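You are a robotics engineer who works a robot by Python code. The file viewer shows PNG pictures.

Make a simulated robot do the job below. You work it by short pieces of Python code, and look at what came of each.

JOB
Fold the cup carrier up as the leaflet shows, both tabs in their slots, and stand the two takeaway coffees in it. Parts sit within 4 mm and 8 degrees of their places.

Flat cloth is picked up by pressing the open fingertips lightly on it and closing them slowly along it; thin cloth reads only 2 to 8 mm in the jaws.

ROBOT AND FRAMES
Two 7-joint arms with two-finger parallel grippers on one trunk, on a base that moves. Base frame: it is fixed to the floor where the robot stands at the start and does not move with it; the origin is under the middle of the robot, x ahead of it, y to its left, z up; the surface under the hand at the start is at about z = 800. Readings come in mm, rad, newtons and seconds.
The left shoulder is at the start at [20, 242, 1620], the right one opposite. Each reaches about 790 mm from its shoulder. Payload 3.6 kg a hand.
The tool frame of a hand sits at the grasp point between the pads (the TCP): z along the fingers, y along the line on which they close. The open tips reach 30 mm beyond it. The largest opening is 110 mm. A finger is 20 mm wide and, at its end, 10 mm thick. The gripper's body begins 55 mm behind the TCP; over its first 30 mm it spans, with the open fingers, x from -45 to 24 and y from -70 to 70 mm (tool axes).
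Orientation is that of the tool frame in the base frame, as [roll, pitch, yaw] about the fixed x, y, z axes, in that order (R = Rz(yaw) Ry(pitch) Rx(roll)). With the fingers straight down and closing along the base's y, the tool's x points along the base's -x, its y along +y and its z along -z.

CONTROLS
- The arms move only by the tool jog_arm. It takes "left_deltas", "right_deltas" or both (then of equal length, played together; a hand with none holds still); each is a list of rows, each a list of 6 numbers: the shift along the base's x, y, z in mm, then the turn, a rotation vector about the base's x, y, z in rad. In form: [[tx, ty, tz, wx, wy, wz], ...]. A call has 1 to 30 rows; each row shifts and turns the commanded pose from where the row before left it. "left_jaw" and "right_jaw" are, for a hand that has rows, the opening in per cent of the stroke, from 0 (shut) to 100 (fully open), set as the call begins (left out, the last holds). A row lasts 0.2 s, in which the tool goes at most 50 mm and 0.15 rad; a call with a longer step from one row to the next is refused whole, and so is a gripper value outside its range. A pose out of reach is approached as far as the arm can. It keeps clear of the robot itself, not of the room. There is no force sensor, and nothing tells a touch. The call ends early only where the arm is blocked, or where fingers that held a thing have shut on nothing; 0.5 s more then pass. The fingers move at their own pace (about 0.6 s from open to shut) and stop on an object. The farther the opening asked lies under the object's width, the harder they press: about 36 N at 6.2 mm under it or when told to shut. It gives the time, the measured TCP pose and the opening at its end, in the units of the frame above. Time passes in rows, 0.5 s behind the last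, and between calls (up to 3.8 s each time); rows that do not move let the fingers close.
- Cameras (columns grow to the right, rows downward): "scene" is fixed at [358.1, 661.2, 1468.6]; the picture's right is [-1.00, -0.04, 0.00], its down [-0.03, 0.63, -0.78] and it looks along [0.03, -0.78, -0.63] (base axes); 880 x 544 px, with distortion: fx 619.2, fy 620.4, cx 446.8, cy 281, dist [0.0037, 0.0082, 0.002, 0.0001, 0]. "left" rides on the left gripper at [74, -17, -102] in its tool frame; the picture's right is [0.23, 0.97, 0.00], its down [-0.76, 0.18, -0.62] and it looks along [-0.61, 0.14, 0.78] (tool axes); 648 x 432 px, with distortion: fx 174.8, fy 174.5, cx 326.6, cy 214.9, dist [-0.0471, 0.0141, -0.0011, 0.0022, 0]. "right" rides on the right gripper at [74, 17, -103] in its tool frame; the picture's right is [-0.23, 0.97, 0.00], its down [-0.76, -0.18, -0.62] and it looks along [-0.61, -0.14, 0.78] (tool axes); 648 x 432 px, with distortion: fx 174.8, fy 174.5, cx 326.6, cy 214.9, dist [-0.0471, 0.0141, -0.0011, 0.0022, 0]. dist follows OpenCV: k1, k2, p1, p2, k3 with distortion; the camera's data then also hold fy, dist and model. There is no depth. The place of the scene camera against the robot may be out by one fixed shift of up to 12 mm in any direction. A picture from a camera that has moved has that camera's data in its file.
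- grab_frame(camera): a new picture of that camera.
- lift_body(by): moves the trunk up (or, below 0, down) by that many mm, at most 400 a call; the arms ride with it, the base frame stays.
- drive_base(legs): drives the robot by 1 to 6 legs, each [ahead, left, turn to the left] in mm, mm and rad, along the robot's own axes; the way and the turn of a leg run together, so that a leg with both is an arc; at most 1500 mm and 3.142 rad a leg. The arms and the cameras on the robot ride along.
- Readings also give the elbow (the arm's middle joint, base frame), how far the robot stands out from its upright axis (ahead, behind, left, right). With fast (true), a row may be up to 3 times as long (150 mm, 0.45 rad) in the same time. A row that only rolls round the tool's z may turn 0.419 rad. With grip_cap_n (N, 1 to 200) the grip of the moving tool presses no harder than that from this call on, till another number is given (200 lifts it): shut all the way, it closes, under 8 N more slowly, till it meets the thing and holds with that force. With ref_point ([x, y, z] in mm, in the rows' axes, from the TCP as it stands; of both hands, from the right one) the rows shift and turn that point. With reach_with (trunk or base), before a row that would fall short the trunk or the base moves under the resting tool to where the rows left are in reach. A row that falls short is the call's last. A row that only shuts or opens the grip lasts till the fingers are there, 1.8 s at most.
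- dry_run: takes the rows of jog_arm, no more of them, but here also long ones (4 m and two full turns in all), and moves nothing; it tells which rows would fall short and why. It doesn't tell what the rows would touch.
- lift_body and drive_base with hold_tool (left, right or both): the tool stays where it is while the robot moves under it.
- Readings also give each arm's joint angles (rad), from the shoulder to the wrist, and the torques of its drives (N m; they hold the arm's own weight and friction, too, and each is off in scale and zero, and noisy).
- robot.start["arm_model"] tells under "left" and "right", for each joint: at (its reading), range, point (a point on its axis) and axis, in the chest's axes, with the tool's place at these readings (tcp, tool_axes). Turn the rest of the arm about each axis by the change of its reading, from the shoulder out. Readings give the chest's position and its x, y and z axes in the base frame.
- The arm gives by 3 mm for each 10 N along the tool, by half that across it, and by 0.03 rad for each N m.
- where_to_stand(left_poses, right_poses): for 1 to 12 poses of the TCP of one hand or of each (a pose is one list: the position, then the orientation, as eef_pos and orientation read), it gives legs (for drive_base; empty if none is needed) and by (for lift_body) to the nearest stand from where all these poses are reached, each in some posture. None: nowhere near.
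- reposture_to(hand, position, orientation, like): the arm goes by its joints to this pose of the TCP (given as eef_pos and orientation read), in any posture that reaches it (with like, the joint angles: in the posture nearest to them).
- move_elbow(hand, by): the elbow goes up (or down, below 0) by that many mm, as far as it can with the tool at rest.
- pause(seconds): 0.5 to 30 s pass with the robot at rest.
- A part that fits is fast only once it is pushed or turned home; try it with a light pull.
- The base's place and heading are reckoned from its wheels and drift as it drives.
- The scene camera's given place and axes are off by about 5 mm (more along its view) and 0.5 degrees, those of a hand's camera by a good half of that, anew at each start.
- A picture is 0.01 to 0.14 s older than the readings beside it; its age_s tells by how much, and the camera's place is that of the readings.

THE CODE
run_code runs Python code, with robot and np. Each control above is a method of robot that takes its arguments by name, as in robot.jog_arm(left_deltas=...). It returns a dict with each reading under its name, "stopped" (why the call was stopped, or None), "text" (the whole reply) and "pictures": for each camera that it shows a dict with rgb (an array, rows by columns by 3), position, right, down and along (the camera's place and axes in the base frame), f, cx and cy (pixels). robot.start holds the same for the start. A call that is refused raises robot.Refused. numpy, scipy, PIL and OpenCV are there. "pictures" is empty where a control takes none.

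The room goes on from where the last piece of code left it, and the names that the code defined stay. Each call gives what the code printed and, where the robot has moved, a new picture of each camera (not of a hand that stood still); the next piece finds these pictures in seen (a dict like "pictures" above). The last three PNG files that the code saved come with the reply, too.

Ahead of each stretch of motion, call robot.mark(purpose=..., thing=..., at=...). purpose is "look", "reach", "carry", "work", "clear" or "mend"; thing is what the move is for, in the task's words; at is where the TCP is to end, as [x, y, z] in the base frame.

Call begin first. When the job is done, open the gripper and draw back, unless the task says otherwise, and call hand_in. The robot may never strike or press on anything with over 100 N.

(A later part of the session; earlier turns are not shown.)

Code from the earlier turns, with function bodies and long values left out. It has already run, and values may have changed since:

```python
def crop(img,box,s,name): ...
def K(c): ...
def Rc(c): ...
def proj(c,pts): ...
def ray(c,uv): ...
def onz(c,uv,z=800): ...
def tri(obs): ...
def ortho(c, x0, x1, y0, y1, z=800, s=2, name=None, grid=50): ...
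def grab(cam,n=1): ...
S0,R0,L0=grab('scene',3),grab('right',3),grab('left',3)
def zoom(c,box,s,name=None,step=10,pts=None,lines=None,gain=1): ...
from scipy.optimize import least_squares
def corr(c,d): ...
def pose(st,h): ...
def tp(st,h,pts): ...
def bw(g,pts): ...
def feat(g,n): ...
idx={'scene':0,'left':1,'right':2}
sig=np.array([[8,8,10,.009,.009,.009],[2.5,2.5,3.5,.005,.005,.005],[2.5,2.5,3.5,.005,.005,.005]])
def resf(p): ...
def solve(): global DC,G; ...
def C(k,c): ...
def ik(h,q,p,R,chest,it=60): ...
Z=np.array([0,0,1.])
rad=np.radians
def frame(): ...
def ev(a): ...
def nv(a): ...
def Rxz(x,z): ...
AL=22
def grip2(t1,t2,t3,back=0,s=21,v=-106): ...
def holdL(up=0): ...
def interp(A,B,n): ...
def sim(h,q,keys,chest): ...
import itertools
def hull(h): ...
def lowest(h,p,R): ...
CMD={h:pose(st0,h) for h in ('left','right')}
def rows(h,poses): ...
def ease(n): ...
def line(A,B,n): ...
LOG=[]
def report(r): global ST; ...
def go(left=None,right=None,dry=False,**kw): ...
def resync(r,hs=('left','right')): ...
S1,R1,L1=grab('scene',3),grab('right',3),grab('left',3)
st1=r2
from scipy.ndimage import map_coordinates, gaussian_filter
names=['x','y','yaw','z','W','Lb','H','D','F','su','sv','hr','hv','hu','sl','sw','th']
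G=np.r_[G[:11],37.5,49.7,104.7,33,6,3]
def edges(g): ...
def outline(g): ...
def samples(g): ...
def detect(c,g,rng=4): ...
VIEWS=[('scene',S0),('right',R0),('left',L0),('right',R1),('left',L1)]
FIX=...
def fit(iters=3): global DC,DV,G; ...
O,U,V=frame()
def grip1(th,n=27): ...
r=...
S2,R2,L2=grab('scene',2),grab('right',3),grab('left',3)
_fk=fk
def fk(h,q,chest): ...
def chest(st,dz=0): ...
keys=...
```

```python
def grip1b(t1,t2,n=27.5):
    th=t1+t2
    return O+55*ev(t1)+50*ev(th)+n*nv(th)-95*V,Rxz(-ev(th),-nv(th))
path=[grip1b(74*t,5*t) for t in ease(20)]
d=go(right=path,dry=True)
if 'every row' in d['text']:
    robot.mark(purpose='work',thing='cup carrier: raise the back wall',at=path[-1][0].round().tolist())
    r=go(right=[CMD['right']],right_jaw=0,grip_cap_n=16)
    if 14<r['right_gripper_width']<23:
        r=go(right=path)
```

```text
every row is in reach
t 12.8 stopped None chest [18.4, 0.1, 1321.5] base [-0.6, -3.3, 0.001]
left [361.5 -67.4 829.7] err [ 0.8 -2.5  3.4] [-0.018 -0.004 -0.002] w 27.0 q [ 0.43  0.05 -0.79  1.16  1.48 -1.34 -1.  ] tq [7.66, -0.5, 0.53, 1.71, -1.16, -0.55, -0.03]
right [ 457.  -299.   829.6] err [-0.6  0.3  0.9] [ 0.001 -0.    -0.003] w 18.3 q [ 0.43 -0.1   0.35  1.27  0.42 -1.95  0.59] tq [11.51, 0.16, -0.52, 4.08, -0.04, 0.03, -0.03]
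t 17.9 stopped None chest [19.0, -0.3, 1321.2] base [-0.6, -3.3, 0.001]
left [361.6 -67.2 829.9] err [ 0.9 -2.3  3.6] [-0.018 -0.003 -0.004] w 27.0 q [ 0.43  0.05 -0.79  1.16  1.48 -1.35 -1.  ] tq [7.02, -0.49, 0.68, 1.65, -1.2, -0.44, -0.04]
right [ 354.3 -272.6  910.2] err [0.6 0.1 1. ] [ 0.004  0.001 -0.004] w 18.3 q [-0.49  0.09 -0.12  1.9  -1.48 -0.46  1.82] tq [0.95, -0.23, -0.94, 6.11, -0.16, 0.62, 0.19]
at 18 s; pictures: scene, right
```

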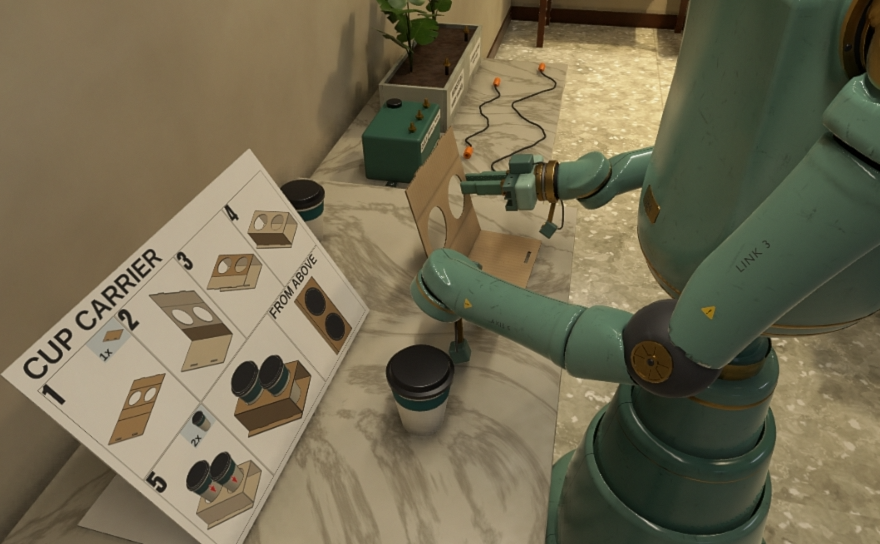

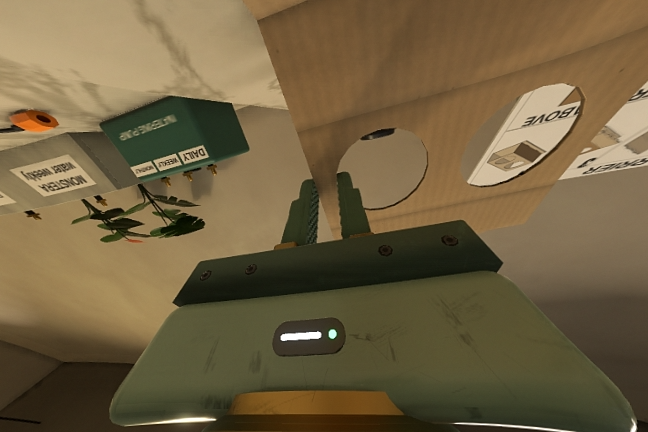

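```python
def chain(t1,t2,t3,g=None):
    g=G if g is None else g
    e=lambda a:np.array([np.cos(rad(a)),np.sin(rad(a))])
    c1=np.array([0,-1.0]);c2=c1+g[6]*e(t1);c3=c2+g[7]*e(t1+t2);f=c3+g[8]*e(t1+t2+t3)
    return c1,c2,c3,f,f+3*e(t1+t2+t3)
def model(t1,t2,t3,g=None):
    g=G if g is None else g
    W,Lb=g[4:6];c1,c2,c3,f,tb=chain(t1,t2,t3,g);n=np.array([-Lb,-1.])
    w=lambda p,v:bw(g,[p[0],v,p[1]])[0]
    o=[[w(p,sg*W/2) for p in (n,c1,c2,c3,f)] for sg in (1,-1)]+[[w(p,-W/2),w(p,W/2)] for p in (n,c1,c2,c3,f)]
    a=np.linspace(0,2*np.pi,25);e=(c3-c2)/g[7]
    for sg in (1,-1):
        o.append([w((c2+c3)/2+g[11]*np.cos(b)*e,sg*g[12]+g[11]*np.sin(b)) for b in a])
        o.append([w(f,sg*g[10]-15),w(tb,sg*g[10]-15),w(tb,sg*g[10]+15),w(f,sg*g[10]+15)])
    return o+outline(g)[-2:]
def look(t,n=2,lb=(200,130,480,330),sb=(370,110,560,320),rb=(200,0,648,300),ov=True):
    global Sx,Lx,Rx
    Sx,Lx,Rx=[C(k,grab(k,n)) for k in ('scene','left','right')]
    m=model(*t) if ov else None
    zoom(Sx,sb,6,'a.png',lines=m,gain=1.3);zoom(Lx,lb,5,'b.png',lines=m,gain=1.6);zoom(Rx,rb,3,'c.png',lines=m,gain=1.4,step=20)
look((74,5,0))
```

```text
at 18 s; pictures: a.png, b.png, c.png
```

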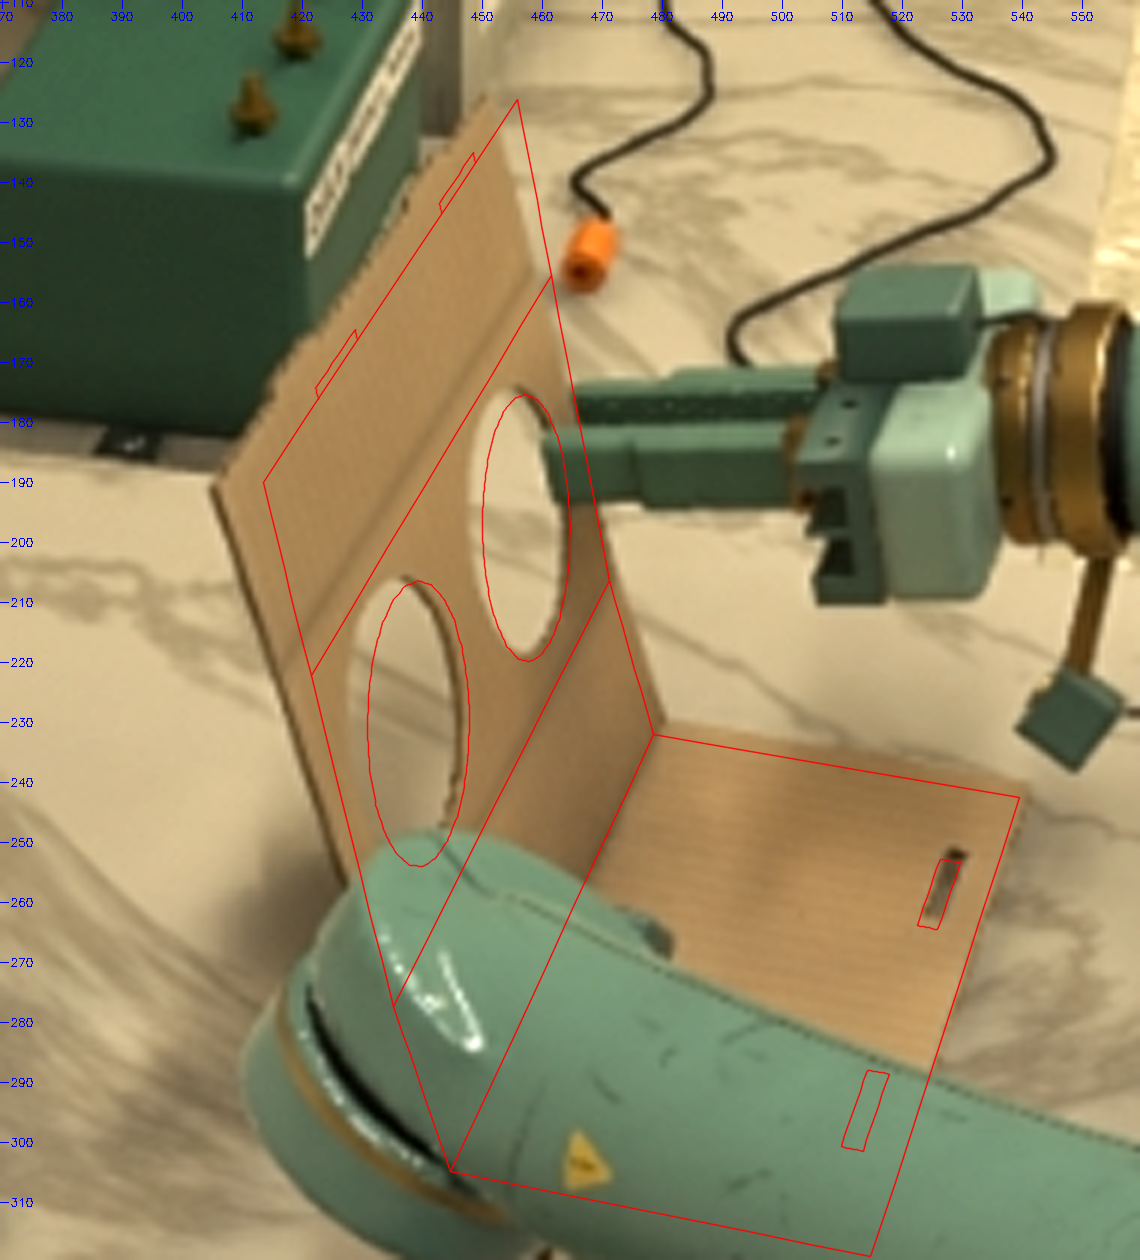

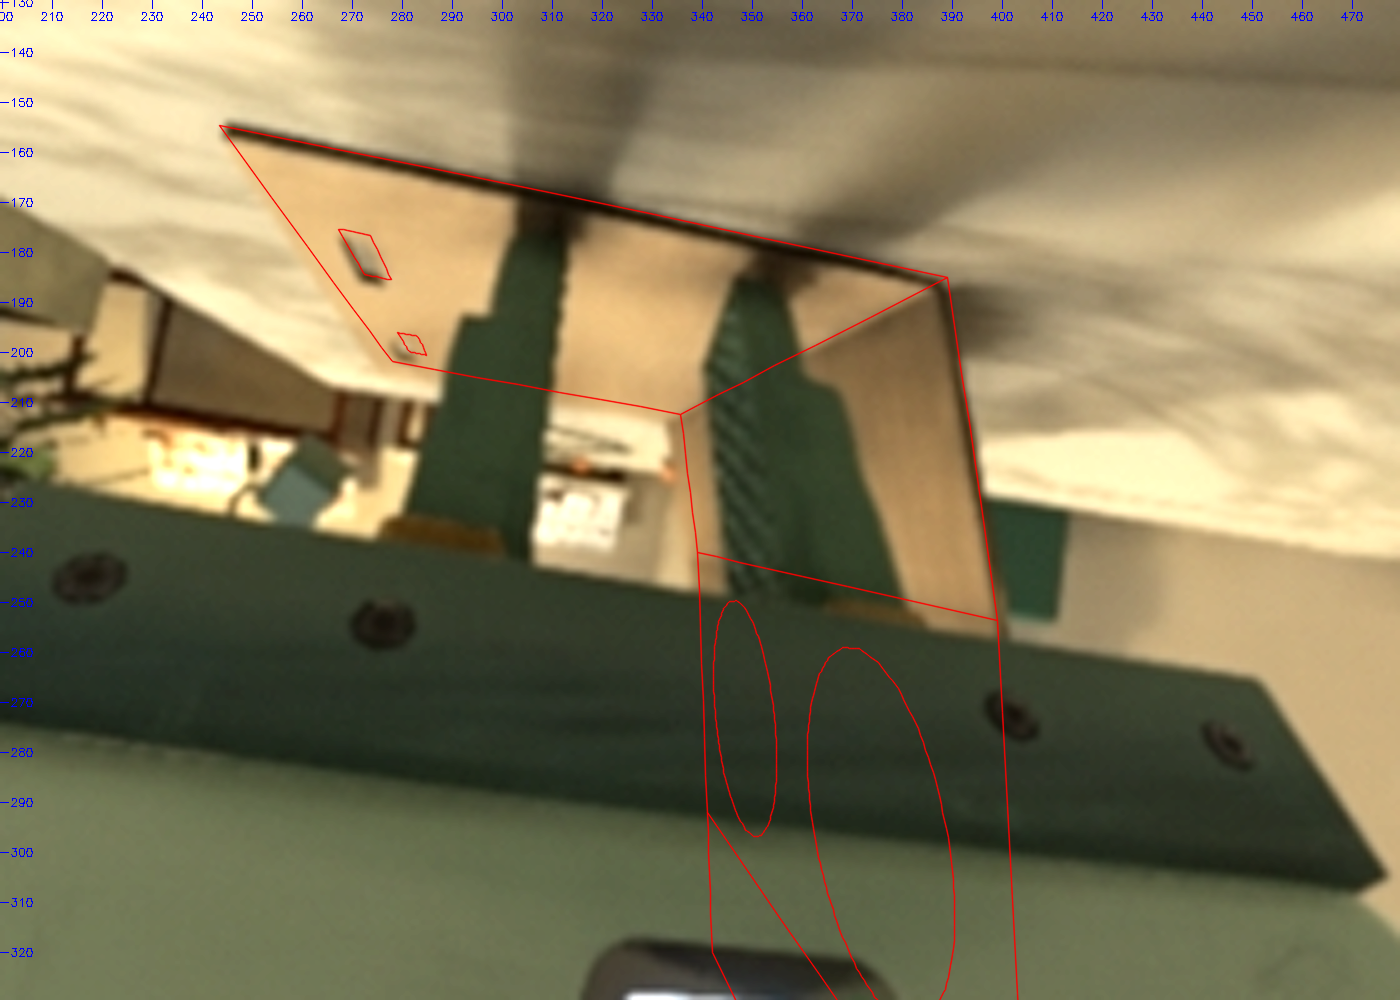

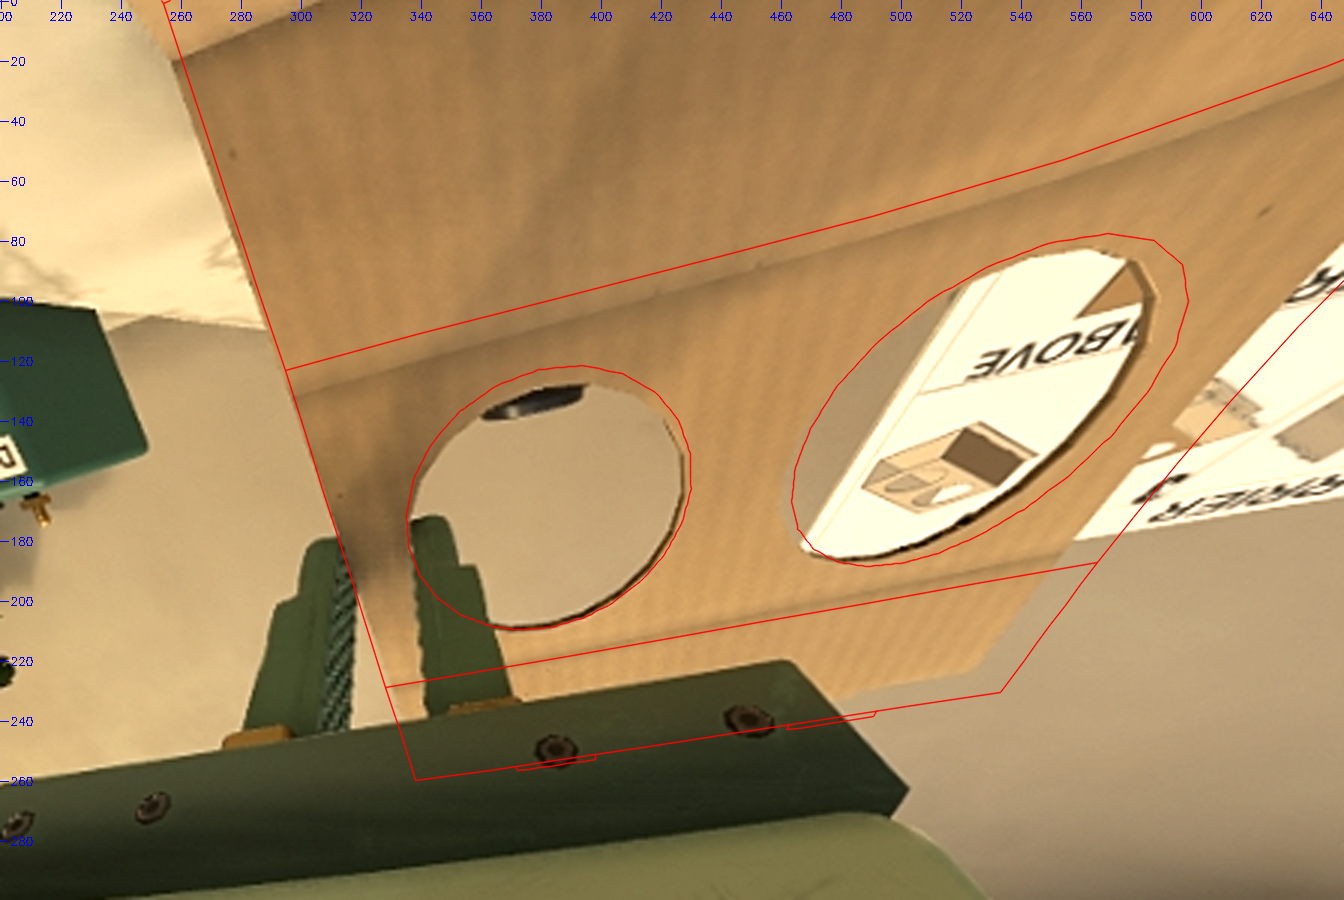

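```python
p,R=CMD['right']
T=(p-10*R[:,2]-30*V+30*Z,R)
robot.mark(purpose='reach',thing='cup carrier: side edge of the front wall',at=grip2(65,0,0)[0].round().tolist())
mid=(p-10*R[:,2]-4*V+5*Z,R)
r=go(right=[CMD['right'],(p-4*R[:,2],R),mid]+line(mid,T,3),right_jaw=42)
look((60,0,0))
```

```text
t 19.8 stopped None chest [19.0, 0.1, 1321.1] base [-0.6, -3.3, 0.001]
left [361.7 -67.  829.7] err [ 1.  -2.1  3.4] [-0.018 -0.003 -0.003] w 27.0 q [ 0.43  0.05 -0.79  1.16  1.48 -1.34 -1.  ] tq [7.33, -0.47, 0.6, 1.8, -1.2, -0.6, -0.04]
right [ 334.2 -299.9  940.3] err [-2.5 -0.5 -0.8] [ 0.004 -0.001  0.004] w 46.0 q [-0.59  0.14 -0.05  2.05 -1.29 -0.41  1.65] tq [-0.73, 1.35, 0.83, 6.32, -0.39, -0.08, 0.03]
at 20 s; pictures: scene, right, a.png, b.png, c.png
```

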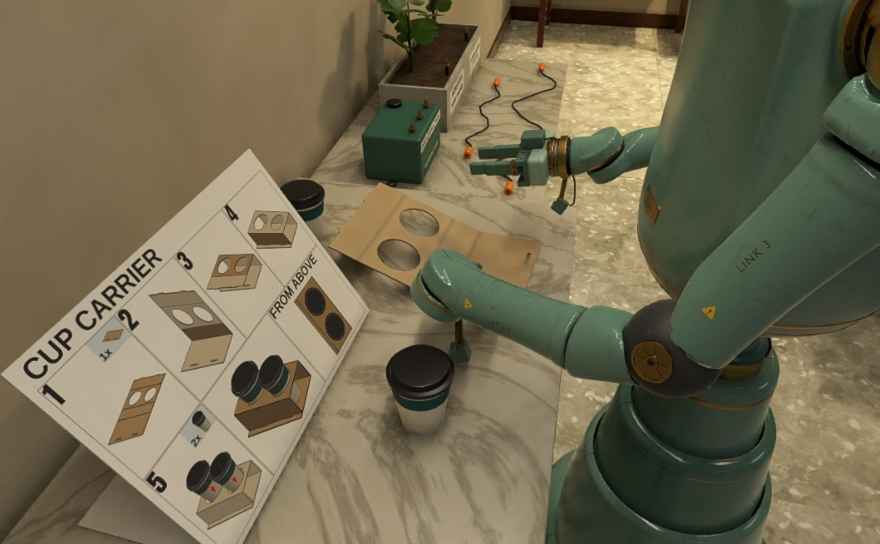

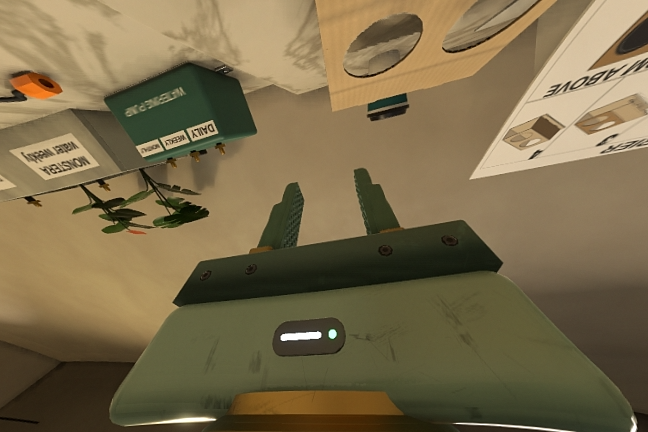

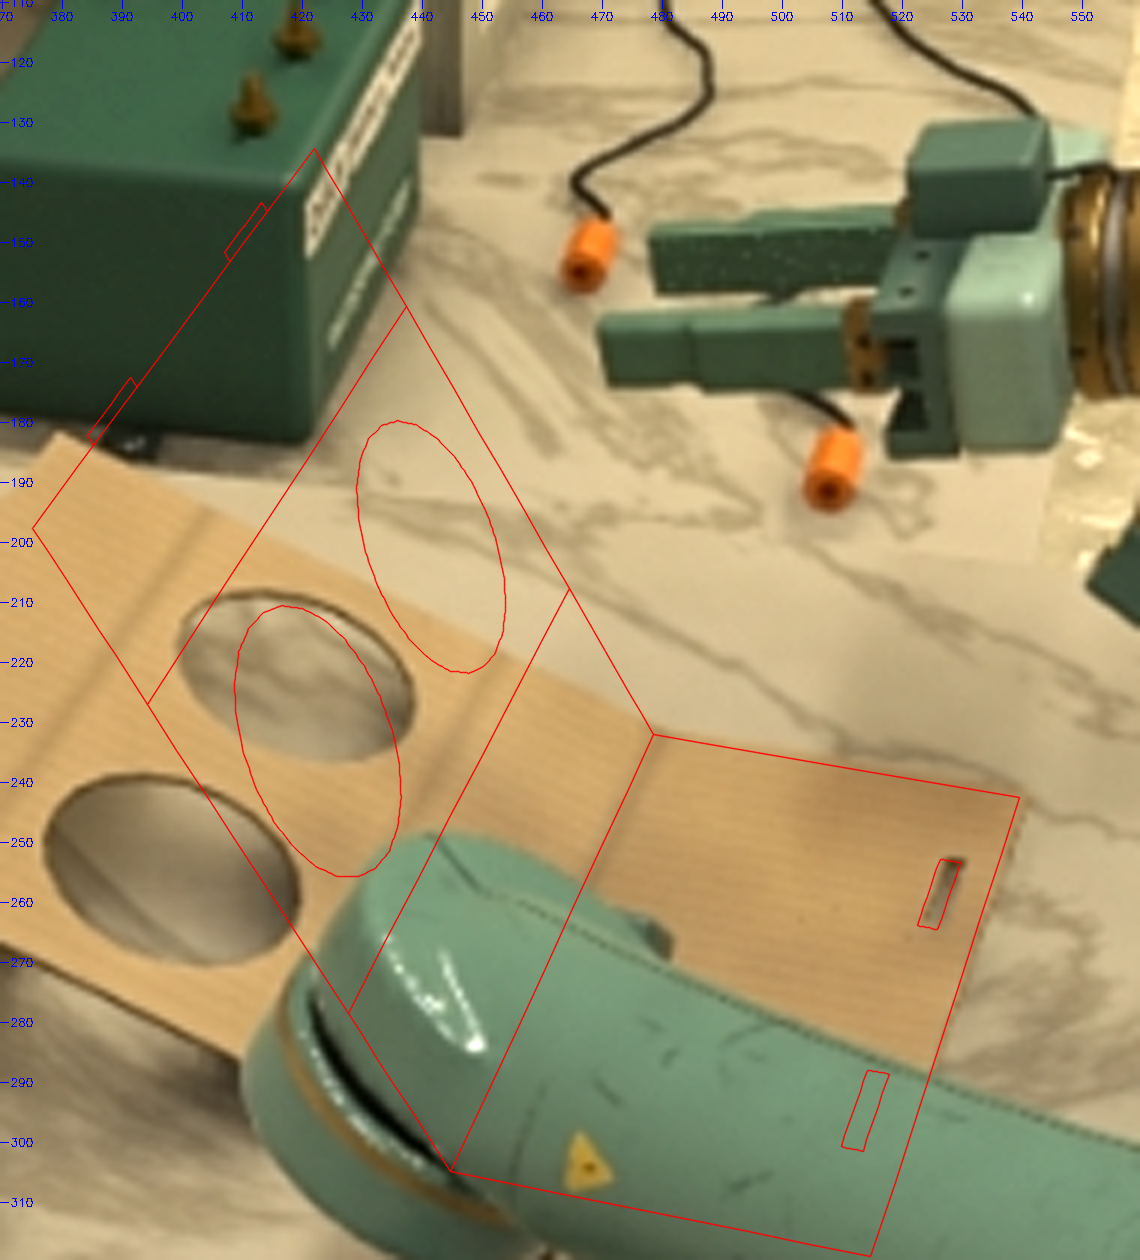

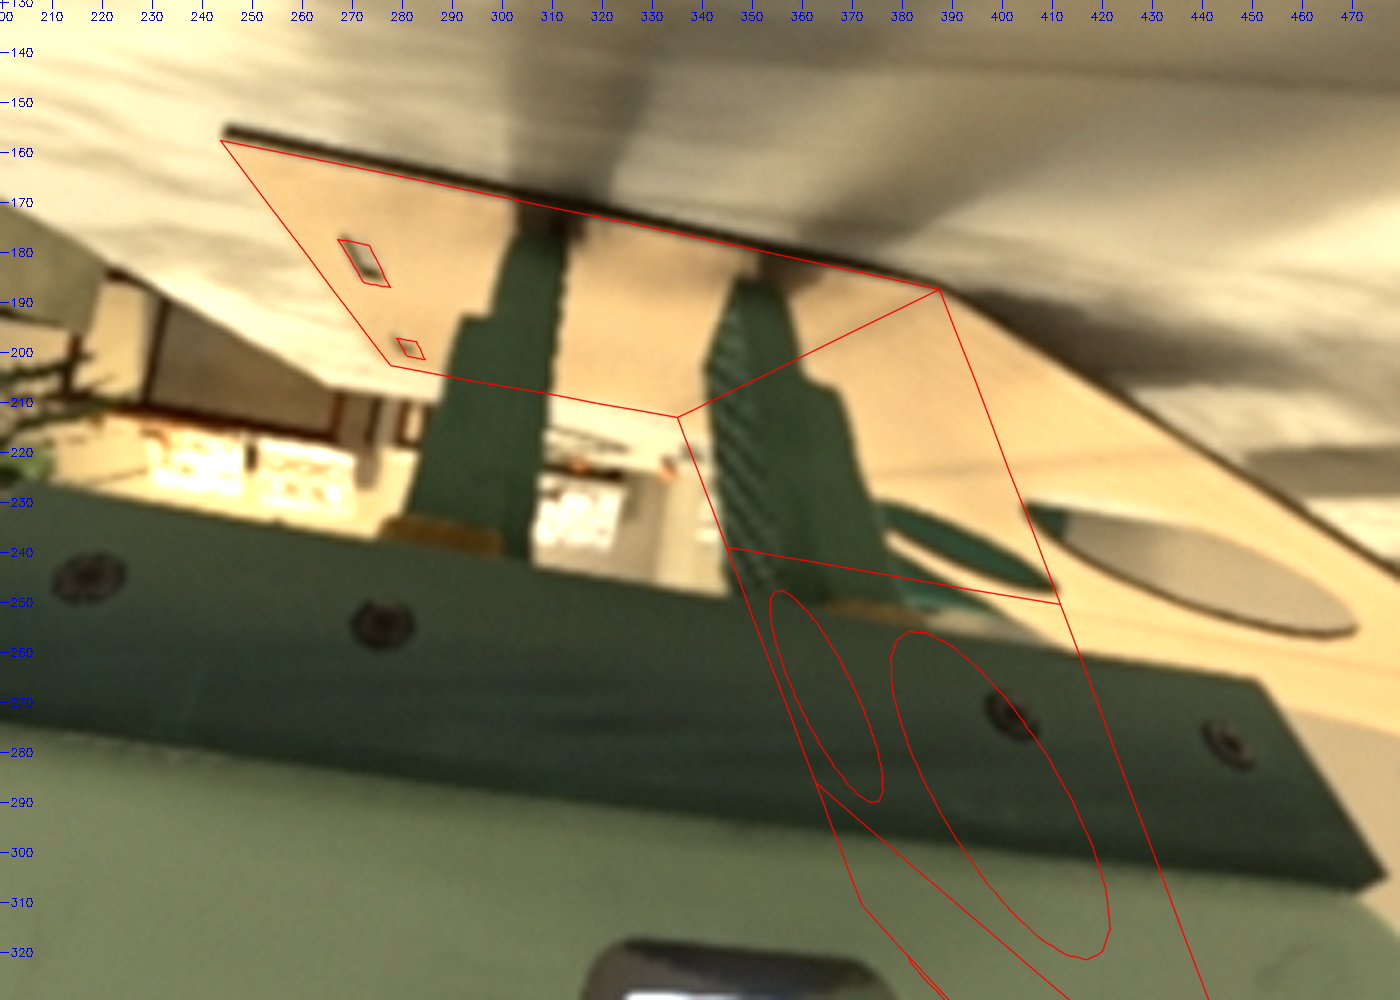

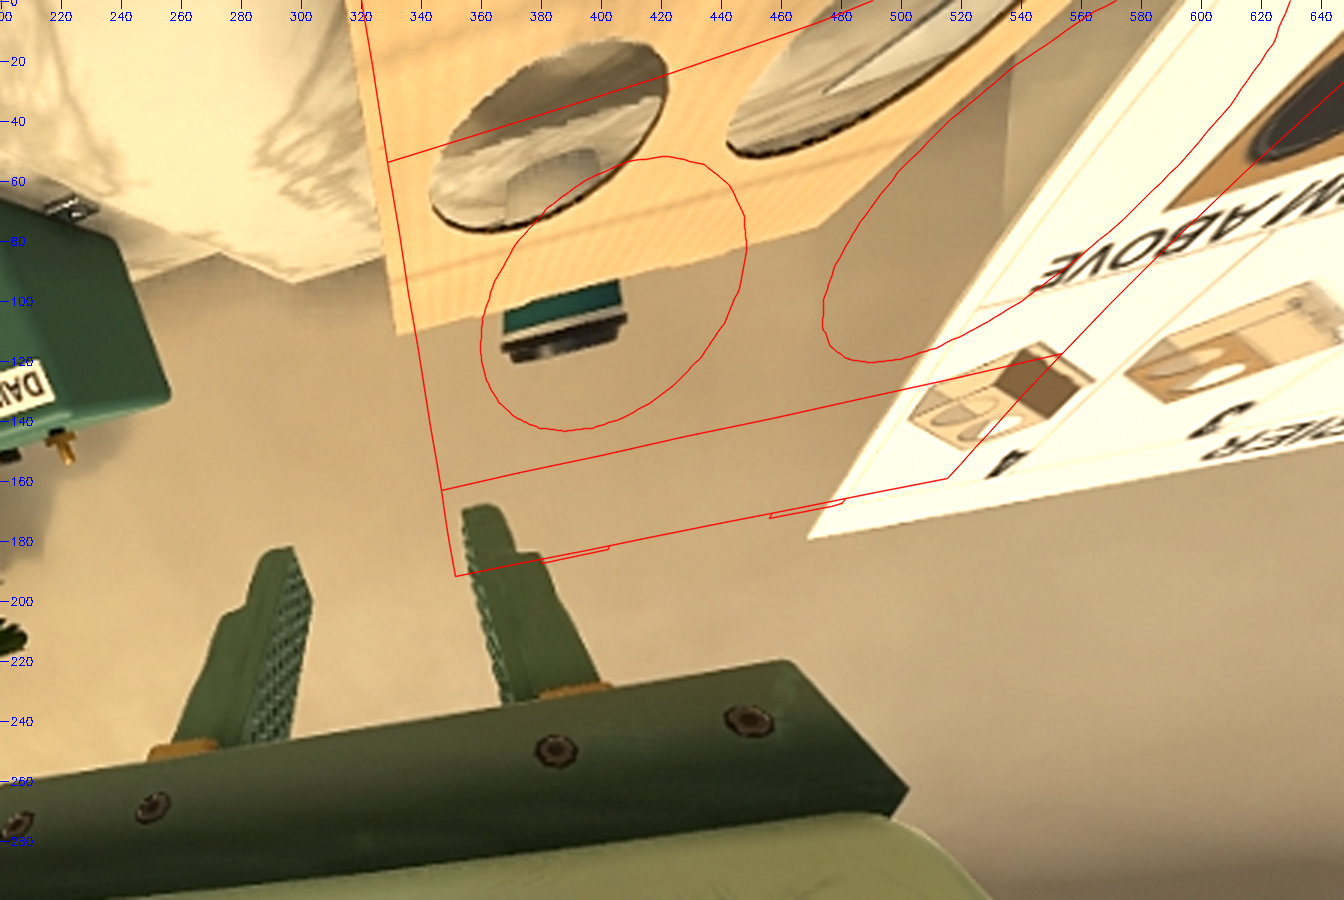

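```python
G[0:3]=[378.8,-181.6,-0.256];G[3]=802.6
O,U,V=frame()
look((17,0,0),sb=(320,95,560,320),lb=(230,130,600,320),rb=(90,0,600,270))
def uvz(p): 
    p=np.atleast_2d(p)-O;return np.c_[p@U,p@V,p[:,2]].round(1)
print('green top corner',tri([(Sx,(418.3,139.5)),(Rx,(227,139.5))]),'bottom',onz(Sx,[(421,183)],800),uvz(onz(Sx,[(421,183),(439,147)],800)))
print('plugs',uvz([[289,-472,808],[371,-613,808]]))
```

```text
green top corner (array([ 480. , -505.8,  872.8]), array([1.1, 1.1])) bottom [[ 473.046 -454.146  800.   ]] [[ 160.2 -239.8   -2.6]
 [ 173.3 -400.5   -2.6]]
plugs [[ -13.3 -303.7    5.4]
 [ 101.7 -419.3    5.4]]
at 20 s; pictures: a.png, b.png, c.png
```

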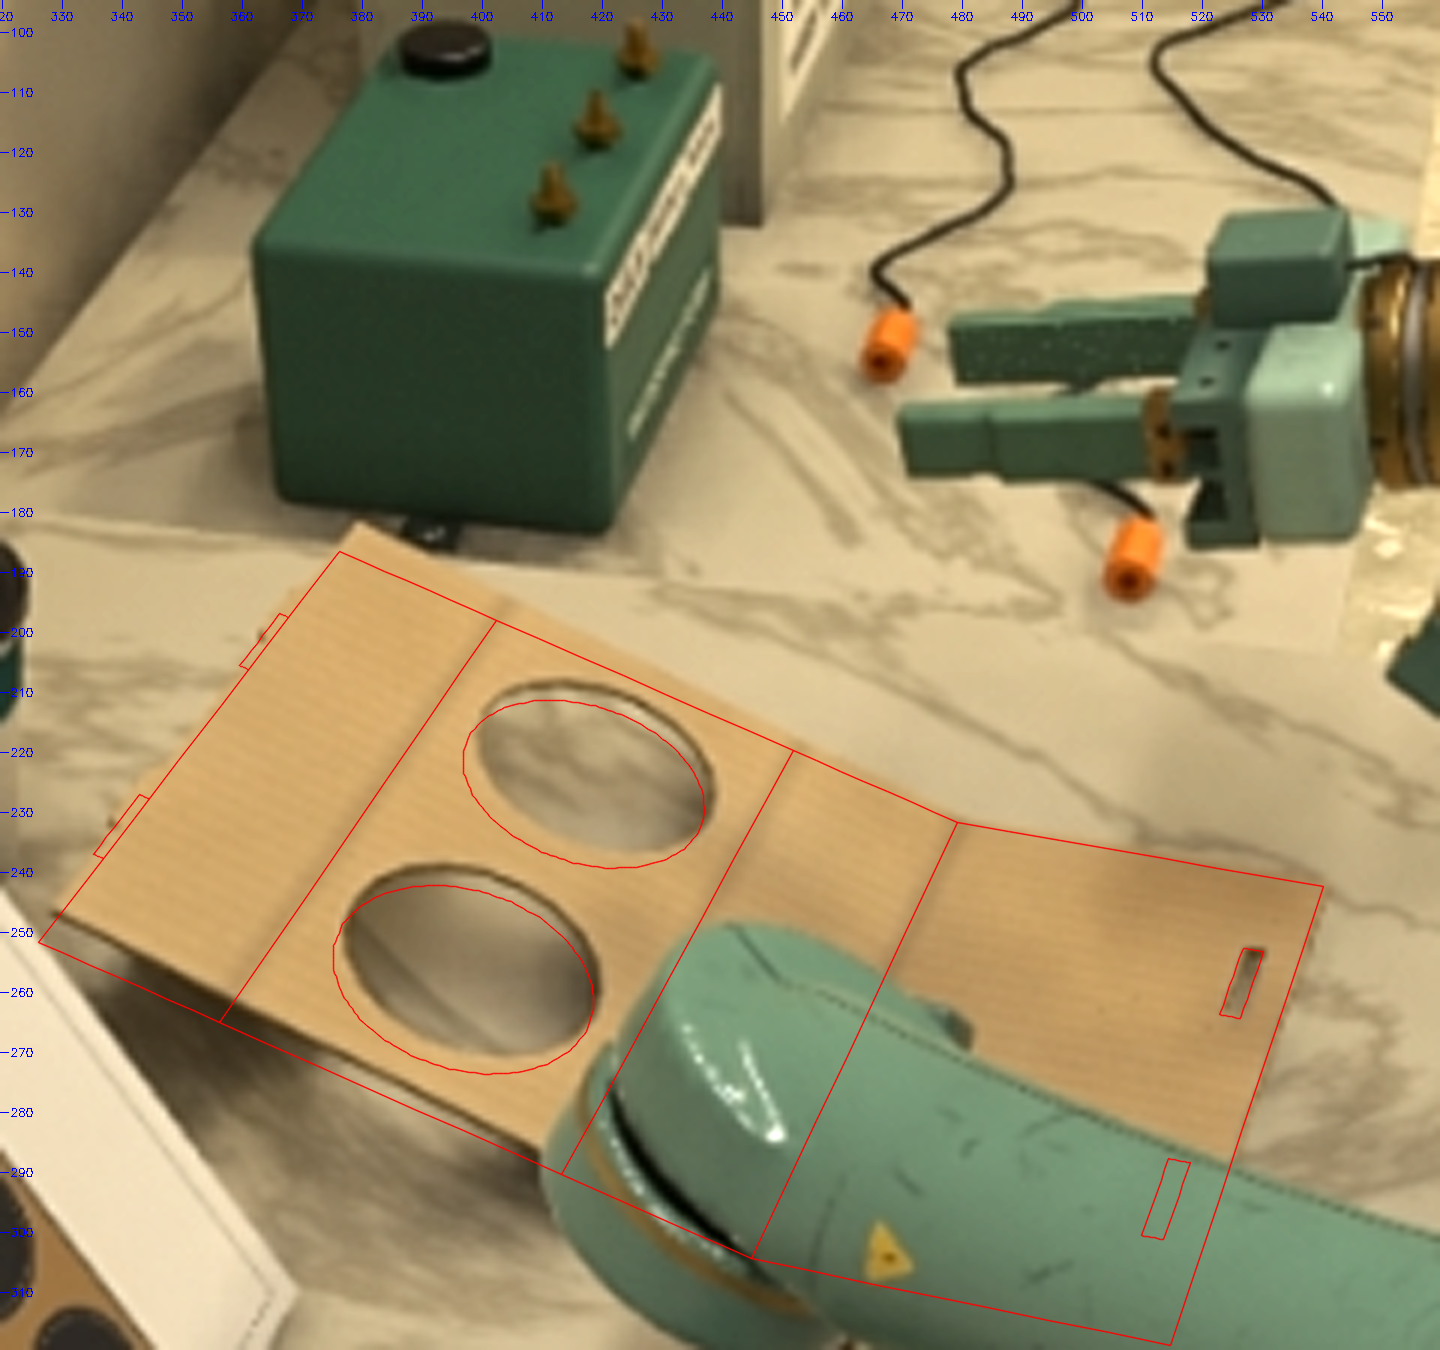

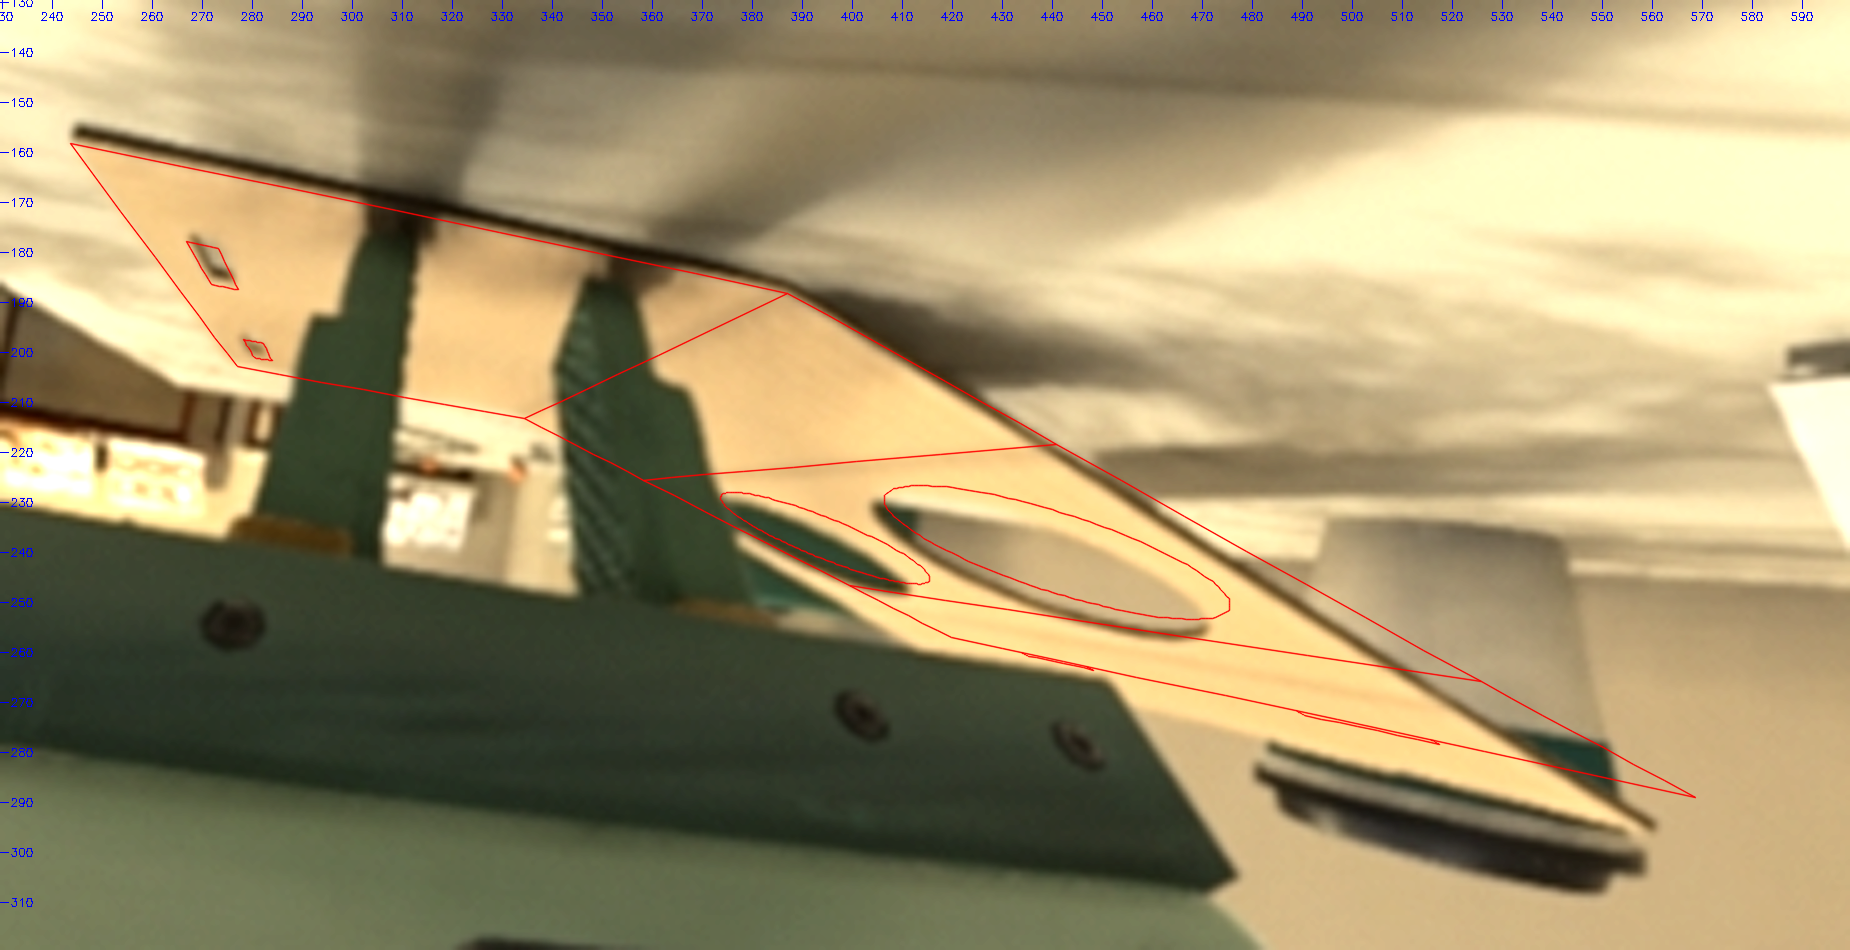

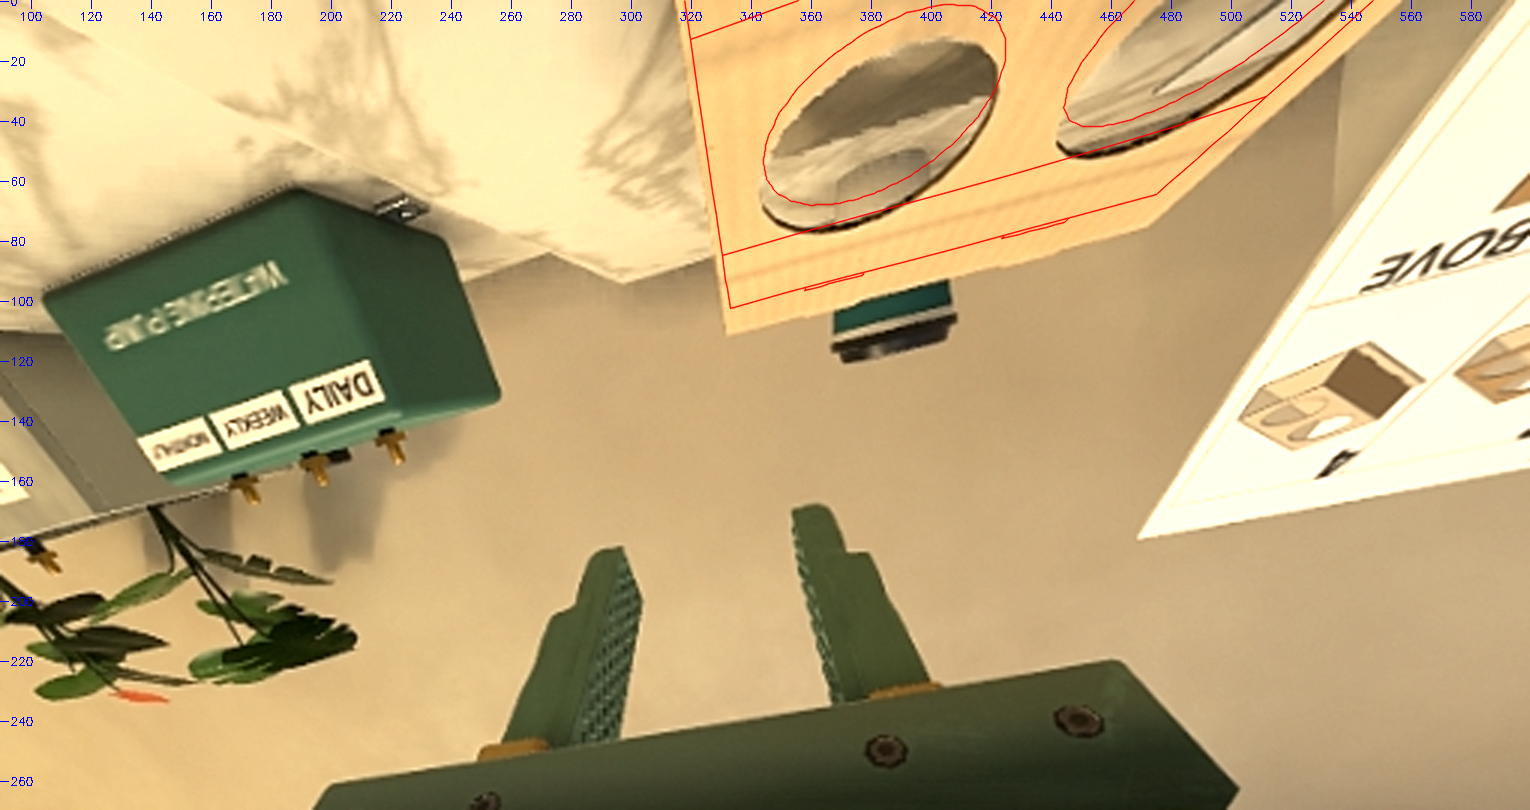

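```python
HZ=-0.7  # hinge height relative to the board's top
def grip2(t1,t2,t3,back=0,s=21,v=-105,al=None,be=0,n=0):
    ph=t1+t2+t3;a=rad(AL if al is None else al);z=V*np.cos(a)+ev(ph)*np.sin(a);x=-ev(ph)*np.cos(a)+V*np.sin(a)
    z2=z*np.cos(rad(be))-nv(ph)*np.sin(rad(be))
    return O+HZ*Z+G[6]*ev(t1)+G[7]*ev(t1+t2)+s*ev(ph)+(n-.7)*nv(ph)+v*V-back*z,Rxz(x,z2)
def dense(h,w=46):
    sg=1 if h=='right' else -1;ls=np.linspace
    pts=list(itertools.product(ls(-24,24,4),ls(-58,58,8),ls(-55,-103,4)))+list(itertools.product([-45],ls(-25,25,4),ls(-60,-95,3)))
    pts+=[(x,sg*y,z) for x,z in [(97,-116),(84,-98),(75,-130),(66,-108)] for y in (3,20,36)]
    pts+=[(40*np.cos(a),40*np.sin(a),z) for a in np.arange(0,6.28,.3) for z in (-110,-130,-150)]
    pts+=[(52*np.cos(a)*np.cos(b),52*np.sin(a)*np.cos(b),-190+52*np.sin(b)) for a in np.arange(0,6.28,.3) for b in ls(-1.4,1.2,9)]
    fing=list(itertools.product([-10,10],[-w/2-12,-w/2,w/2,w/2+12],ls(-55,30,12)))
    return np.array(pts,float),np.array(fing,float)
BODY,FING=dense('right')
def boxd(q,lo,hi): return np.linalg.norm(np.maximum(0,np.maximum(np.array(lo)-q,q-np.array(hi))),axis=1).min()
def clear(p,R,th=20):
    q=uvz(p+np.vstack([BODY,FING])@R.T);c,s_=np.cos(rad(th)),np.sin(rad(th))
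    f=np.c_[q[:,0]*c+q[:,2]*s_,q[:,1],-q[:,0]*s_+q[:,2]*c]
    return dict(table=round(q[:,2].min()+2.6),pump=round(boxd(q,[158,-410,-5],[290,-236,104])),plug=round(boxd(q,[-28,-335,-5],[2,-275,16])),flap=round(boxd(f,[0,-105,-3],[211,105,0])))
AL=24
for al,be,bk in [(24,20,42),(32,20,42),(38,22,44)]:
    print(al,be,clear(*grip2(20,0,0,bk,al=al,be=be,n=9)),clear(*grip2(20,0,0,0,al=al,be=be,n=9)))
PRE=grip2(20,0,0,50,al=34,be=21,n=16,s=24)
q0=np.array(ST['right_joint angles']);chs=chest(ST)
qa,e,pt=ik('right',[.3,.6,-.5,.9,-.8,1.6,1.2],*PRE,chs);print(qa,e,pt[[3,5]])
qb,e,pt=ik('right',[.3,.5,-.3,.9,-1.8,-1.6,2.8],*PRE,chs);print(qb,e)
for t in np.linspace(0,1,11):
    p,R,_,_=fk('right',q0+(qa-q0)*t,chs);print(round(t,1),uvz(p),clear(p,R))
keys=[('in',grip2(20,0,0,0,al=34,be=21,n=9))]+[('g2 %d %d %d'%t,grip2(*t)) for t in [(60,0,0),(90,0,0),(90,45,0),(90,72,0),(90,75,45),(90,83,70),(90,90,90)]]
sim('right',qa,keys,chs)
go(right=[PRE]+[k for n,k in keys],dry=True);
```

```text
24 20 {'table': 13, 'pump': 5, 'plug': 47, 'flap': 19} {'table': 19, 'pump': 19, 'plug': 61, 'flap': 11}
32 20 {'table': 9, 'pump': 20, 'plug': 26, 'flap': 19} {'table': 16, 'pump': 27, 'plug': 44, 'flap': 11}
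38 22 {'table': 8, 'pump': 30, 'plug': 22, 'flap': 18} {'table': 17, 'pump': 35, 'plug': 42, 'flap': 10}
[ 0.192  0.677 -0.449  0.963 -0.583  0.94   1.918] 2.9671111384937207e-05 [[  99.378 -427.006 1075.257]
 [ 323.964 -470.597  897.98 ]]
[ 0.138  0.465  0.02   0.963 -1.224  1.106  2.113] 6.382139370752452e-05
0.0 [[ -12.8 -125.6  139.6]] {'table': 69, 'pump': 163, 'plug': 149, 'flap': 112}
0.1 [[  0.6 -95.2 109.1]] {'table': 47, 'pump': 164, 'plug': 140, 'flap': 74}
0.2 [[ 11.  -70.9  83.2]] {'table': 29, 'pump': 177, 'plug': 143, 'flap': 38}
0.3 [[ 20.  -53.9  61.8]] {'table': 16, 'pump': 187, 'plug': 139, 'flap': 11}
0.4 [[ 29.2 -44.7  45.2]] {'table': 8, 'pump': 178, 'plug': 130, 'flap': 0}
0.5 [[ 40.1 -43.7  33.4]] {'table': -2, 'pump': 165, 'plug': 103, 'flap': 0}
0.6 [[ 53.6 -50.5  27.1]] {'table': -11, 'pump': 148, 'plug': 74, 'flap': 0}
0.7 [[ 70.2 -64.7  26.7]] {'table': -14, 'pump': 126, 'plug': 48, 'flap': 0}
0.8 [[ 90.  -85.8  32.6]] {'table': -12, 'pump': 96, 'plug': 28, 'flap': 5}
0.9 [[ 112.5 -113.2   45.3]] {'table': -2, 'pump': 61, 'plug': 20, 'flap': 12}
1.0 [[ 136.7 -146.5   65.3]] {'table': 15, 'pump': 22, 'plug': 30, 'flap': 24}
in             [ 0.3   0.6  -0.5   0.92 -0.61  0.87  1.96] 0.0 elb [ 127. -407. 1070.] wr [ 359. -437.  900.] a6 [-0.87  0.19 -0.46] low 817
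g2 60 0 0      [ 0.36  0.58 -0.5   0.73 -0.88  1.9   0.84] 0.0 elb [ 143. -402. 1072.] wr [ 357. -464.  887.] a6 [-0.92  0.04 -0.4 ] low 838
g2 90 0 0      [ 0.1   0.68 -0.41  1.1  -0.94  1.95  0.32] 0.0 elb [  77. -429. 1072.] wr [ 309. -451.  901.] a6 [-0.88 -0.13 -0.45] low 842
g2 90 45 0     [ 0.03  0.72 -0.48  1.16 -1.27  2.15 -0.63] 0.0 elb [  59. -437. 1076.] wr [ 279. -443.  888.] a6 [-0.83 -0.47 -0.31] low 821
g2 90 72 0     [ 0.05  0.71 -0.54  1.1  -1.44  2.12 -1.14] 0.0 elb [  62. -433. 1074.] wr [ 268. -441.  871.] a6 [-0.78 -0.6  -0.19] low 819
g2 90 75 45    [-0.1   0.76 -0.38  1.35 -1.51  1.74 -1.58] 0.0 elb [  31. -449. 1086.] wr [ 262. -439.  912.] a6 [-0.7  -0.65 -0.29] low 823
g2 90 83 70    [-0.23  0.73 -0.25  1.46 -1.54  1.46 -1.94] 0.0 elb [  -1. -444. 1085.] wr [ 236. -432.  920.] a6 [-0.7  -0.63 -0.34] low 824
g2 90 90 90    [-0.33  0.65 -0.14  1.5  -1.54  1.28 -2.32] 0.0 elb [ -28. -428. 1077.] wr [ 211. -426.  913.] a6 [-0.75 -0.54 -0.38] low 819
every row is in reach
at 20 s; pictures: scene
```

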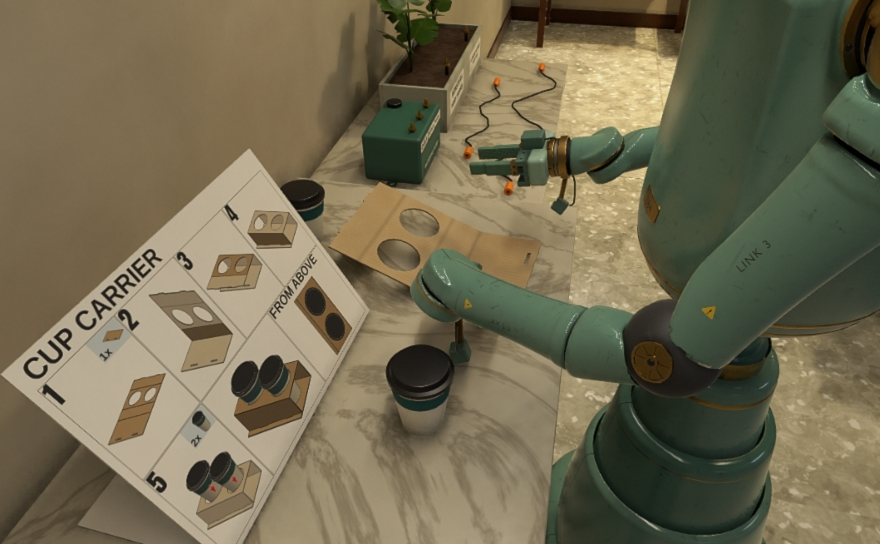

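```python
PRE=grip2(20,0,0,46,al=34,be=24,n=15,s=21)
IN=grip2(20,0,0,0,al=34,be=24,n=10,s=21)
path=line(CMD['right'],PRE,14)
ts=ease(14);path=[(p+Z*25*np.sin(np.pi*t)-V*15*np.sin(np.pi*t),R) for (p,R),t in zip(path,ts)]
cl=[clear(*k) for k in path]
for c in cl[6:]:print(c)
print(clear(*IN))
keys[0]=('in',IN)
d=go(right=path+[k for n,k in keys],dry=True)
if 'every row' in d['text'] and min(min(c.values()) for c in cl)>=14:
    robot.mark(purpose='reach',thing='cup carrier: side edge of the front wall',at=IN[0].round().tolist())
    r=go(right=path)
    go(right=[k for n,k in keys],dry=True)
    look((20,0,0),sb=(320,95,560,320),lb=(230,130,600,320),rb=(150,0,648,300))
```

```text
{'table': 92, 'pump': 89, 'plug': 103, 'flap': 76}
{'table': 82, 'pump': 84, 'plug': 94, 'flap': 65}
{'table': 71, 'pump': 80, 'plug': 82, 'flap': 53}
{'table': 59, 'pump': 71, 'plug': 72, 'flap': 40}
{'table': 44, 'pump': 52, 'plug': 67, 'flap': 29}
{'table': 31, 'pump': 38, 'plug': 54, 'flap': 23}
{'table': 22, 'pump': 29, 'plug': 43, 'flap': 23}
{'table': 17, 'pump': 25, 'plug': 38, 'flap': 23}
{'table': 21, 'pump': 31, 'plug': 54, 'flap': 9}
every row is in reach
t 22.9 stopped None chest [19.2, 0.1, 1321.1] base [-0.6, -3.3, 0.001]
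left [361.8 -67.1 829.7] err [ 1.1 -2.2  3.4] [-0.017 -0.002 -0.001] w 27.0 q [ 0.43  0.05 -0.79  1.16  1.48 -1.34 -1.  ] tq [7.83, -0.67, 0.69, 1.44, -1.23, -0.57, -0.06]
right [ 474.  -353.2  866.1] err [-0.4  1.4 -0.6] [ 0.006  0.001 -0.003] w 46.0 q [ 0.22  0.77 -0.64  1.04 -0.32  0.81  1.86] tq [9.48, 11.93, 3.66, 3.27, 0.52, 0.82, 0.04]
every row is in reach
at 23 s; pictures: scene, right, a.png, b.png, c.png
```

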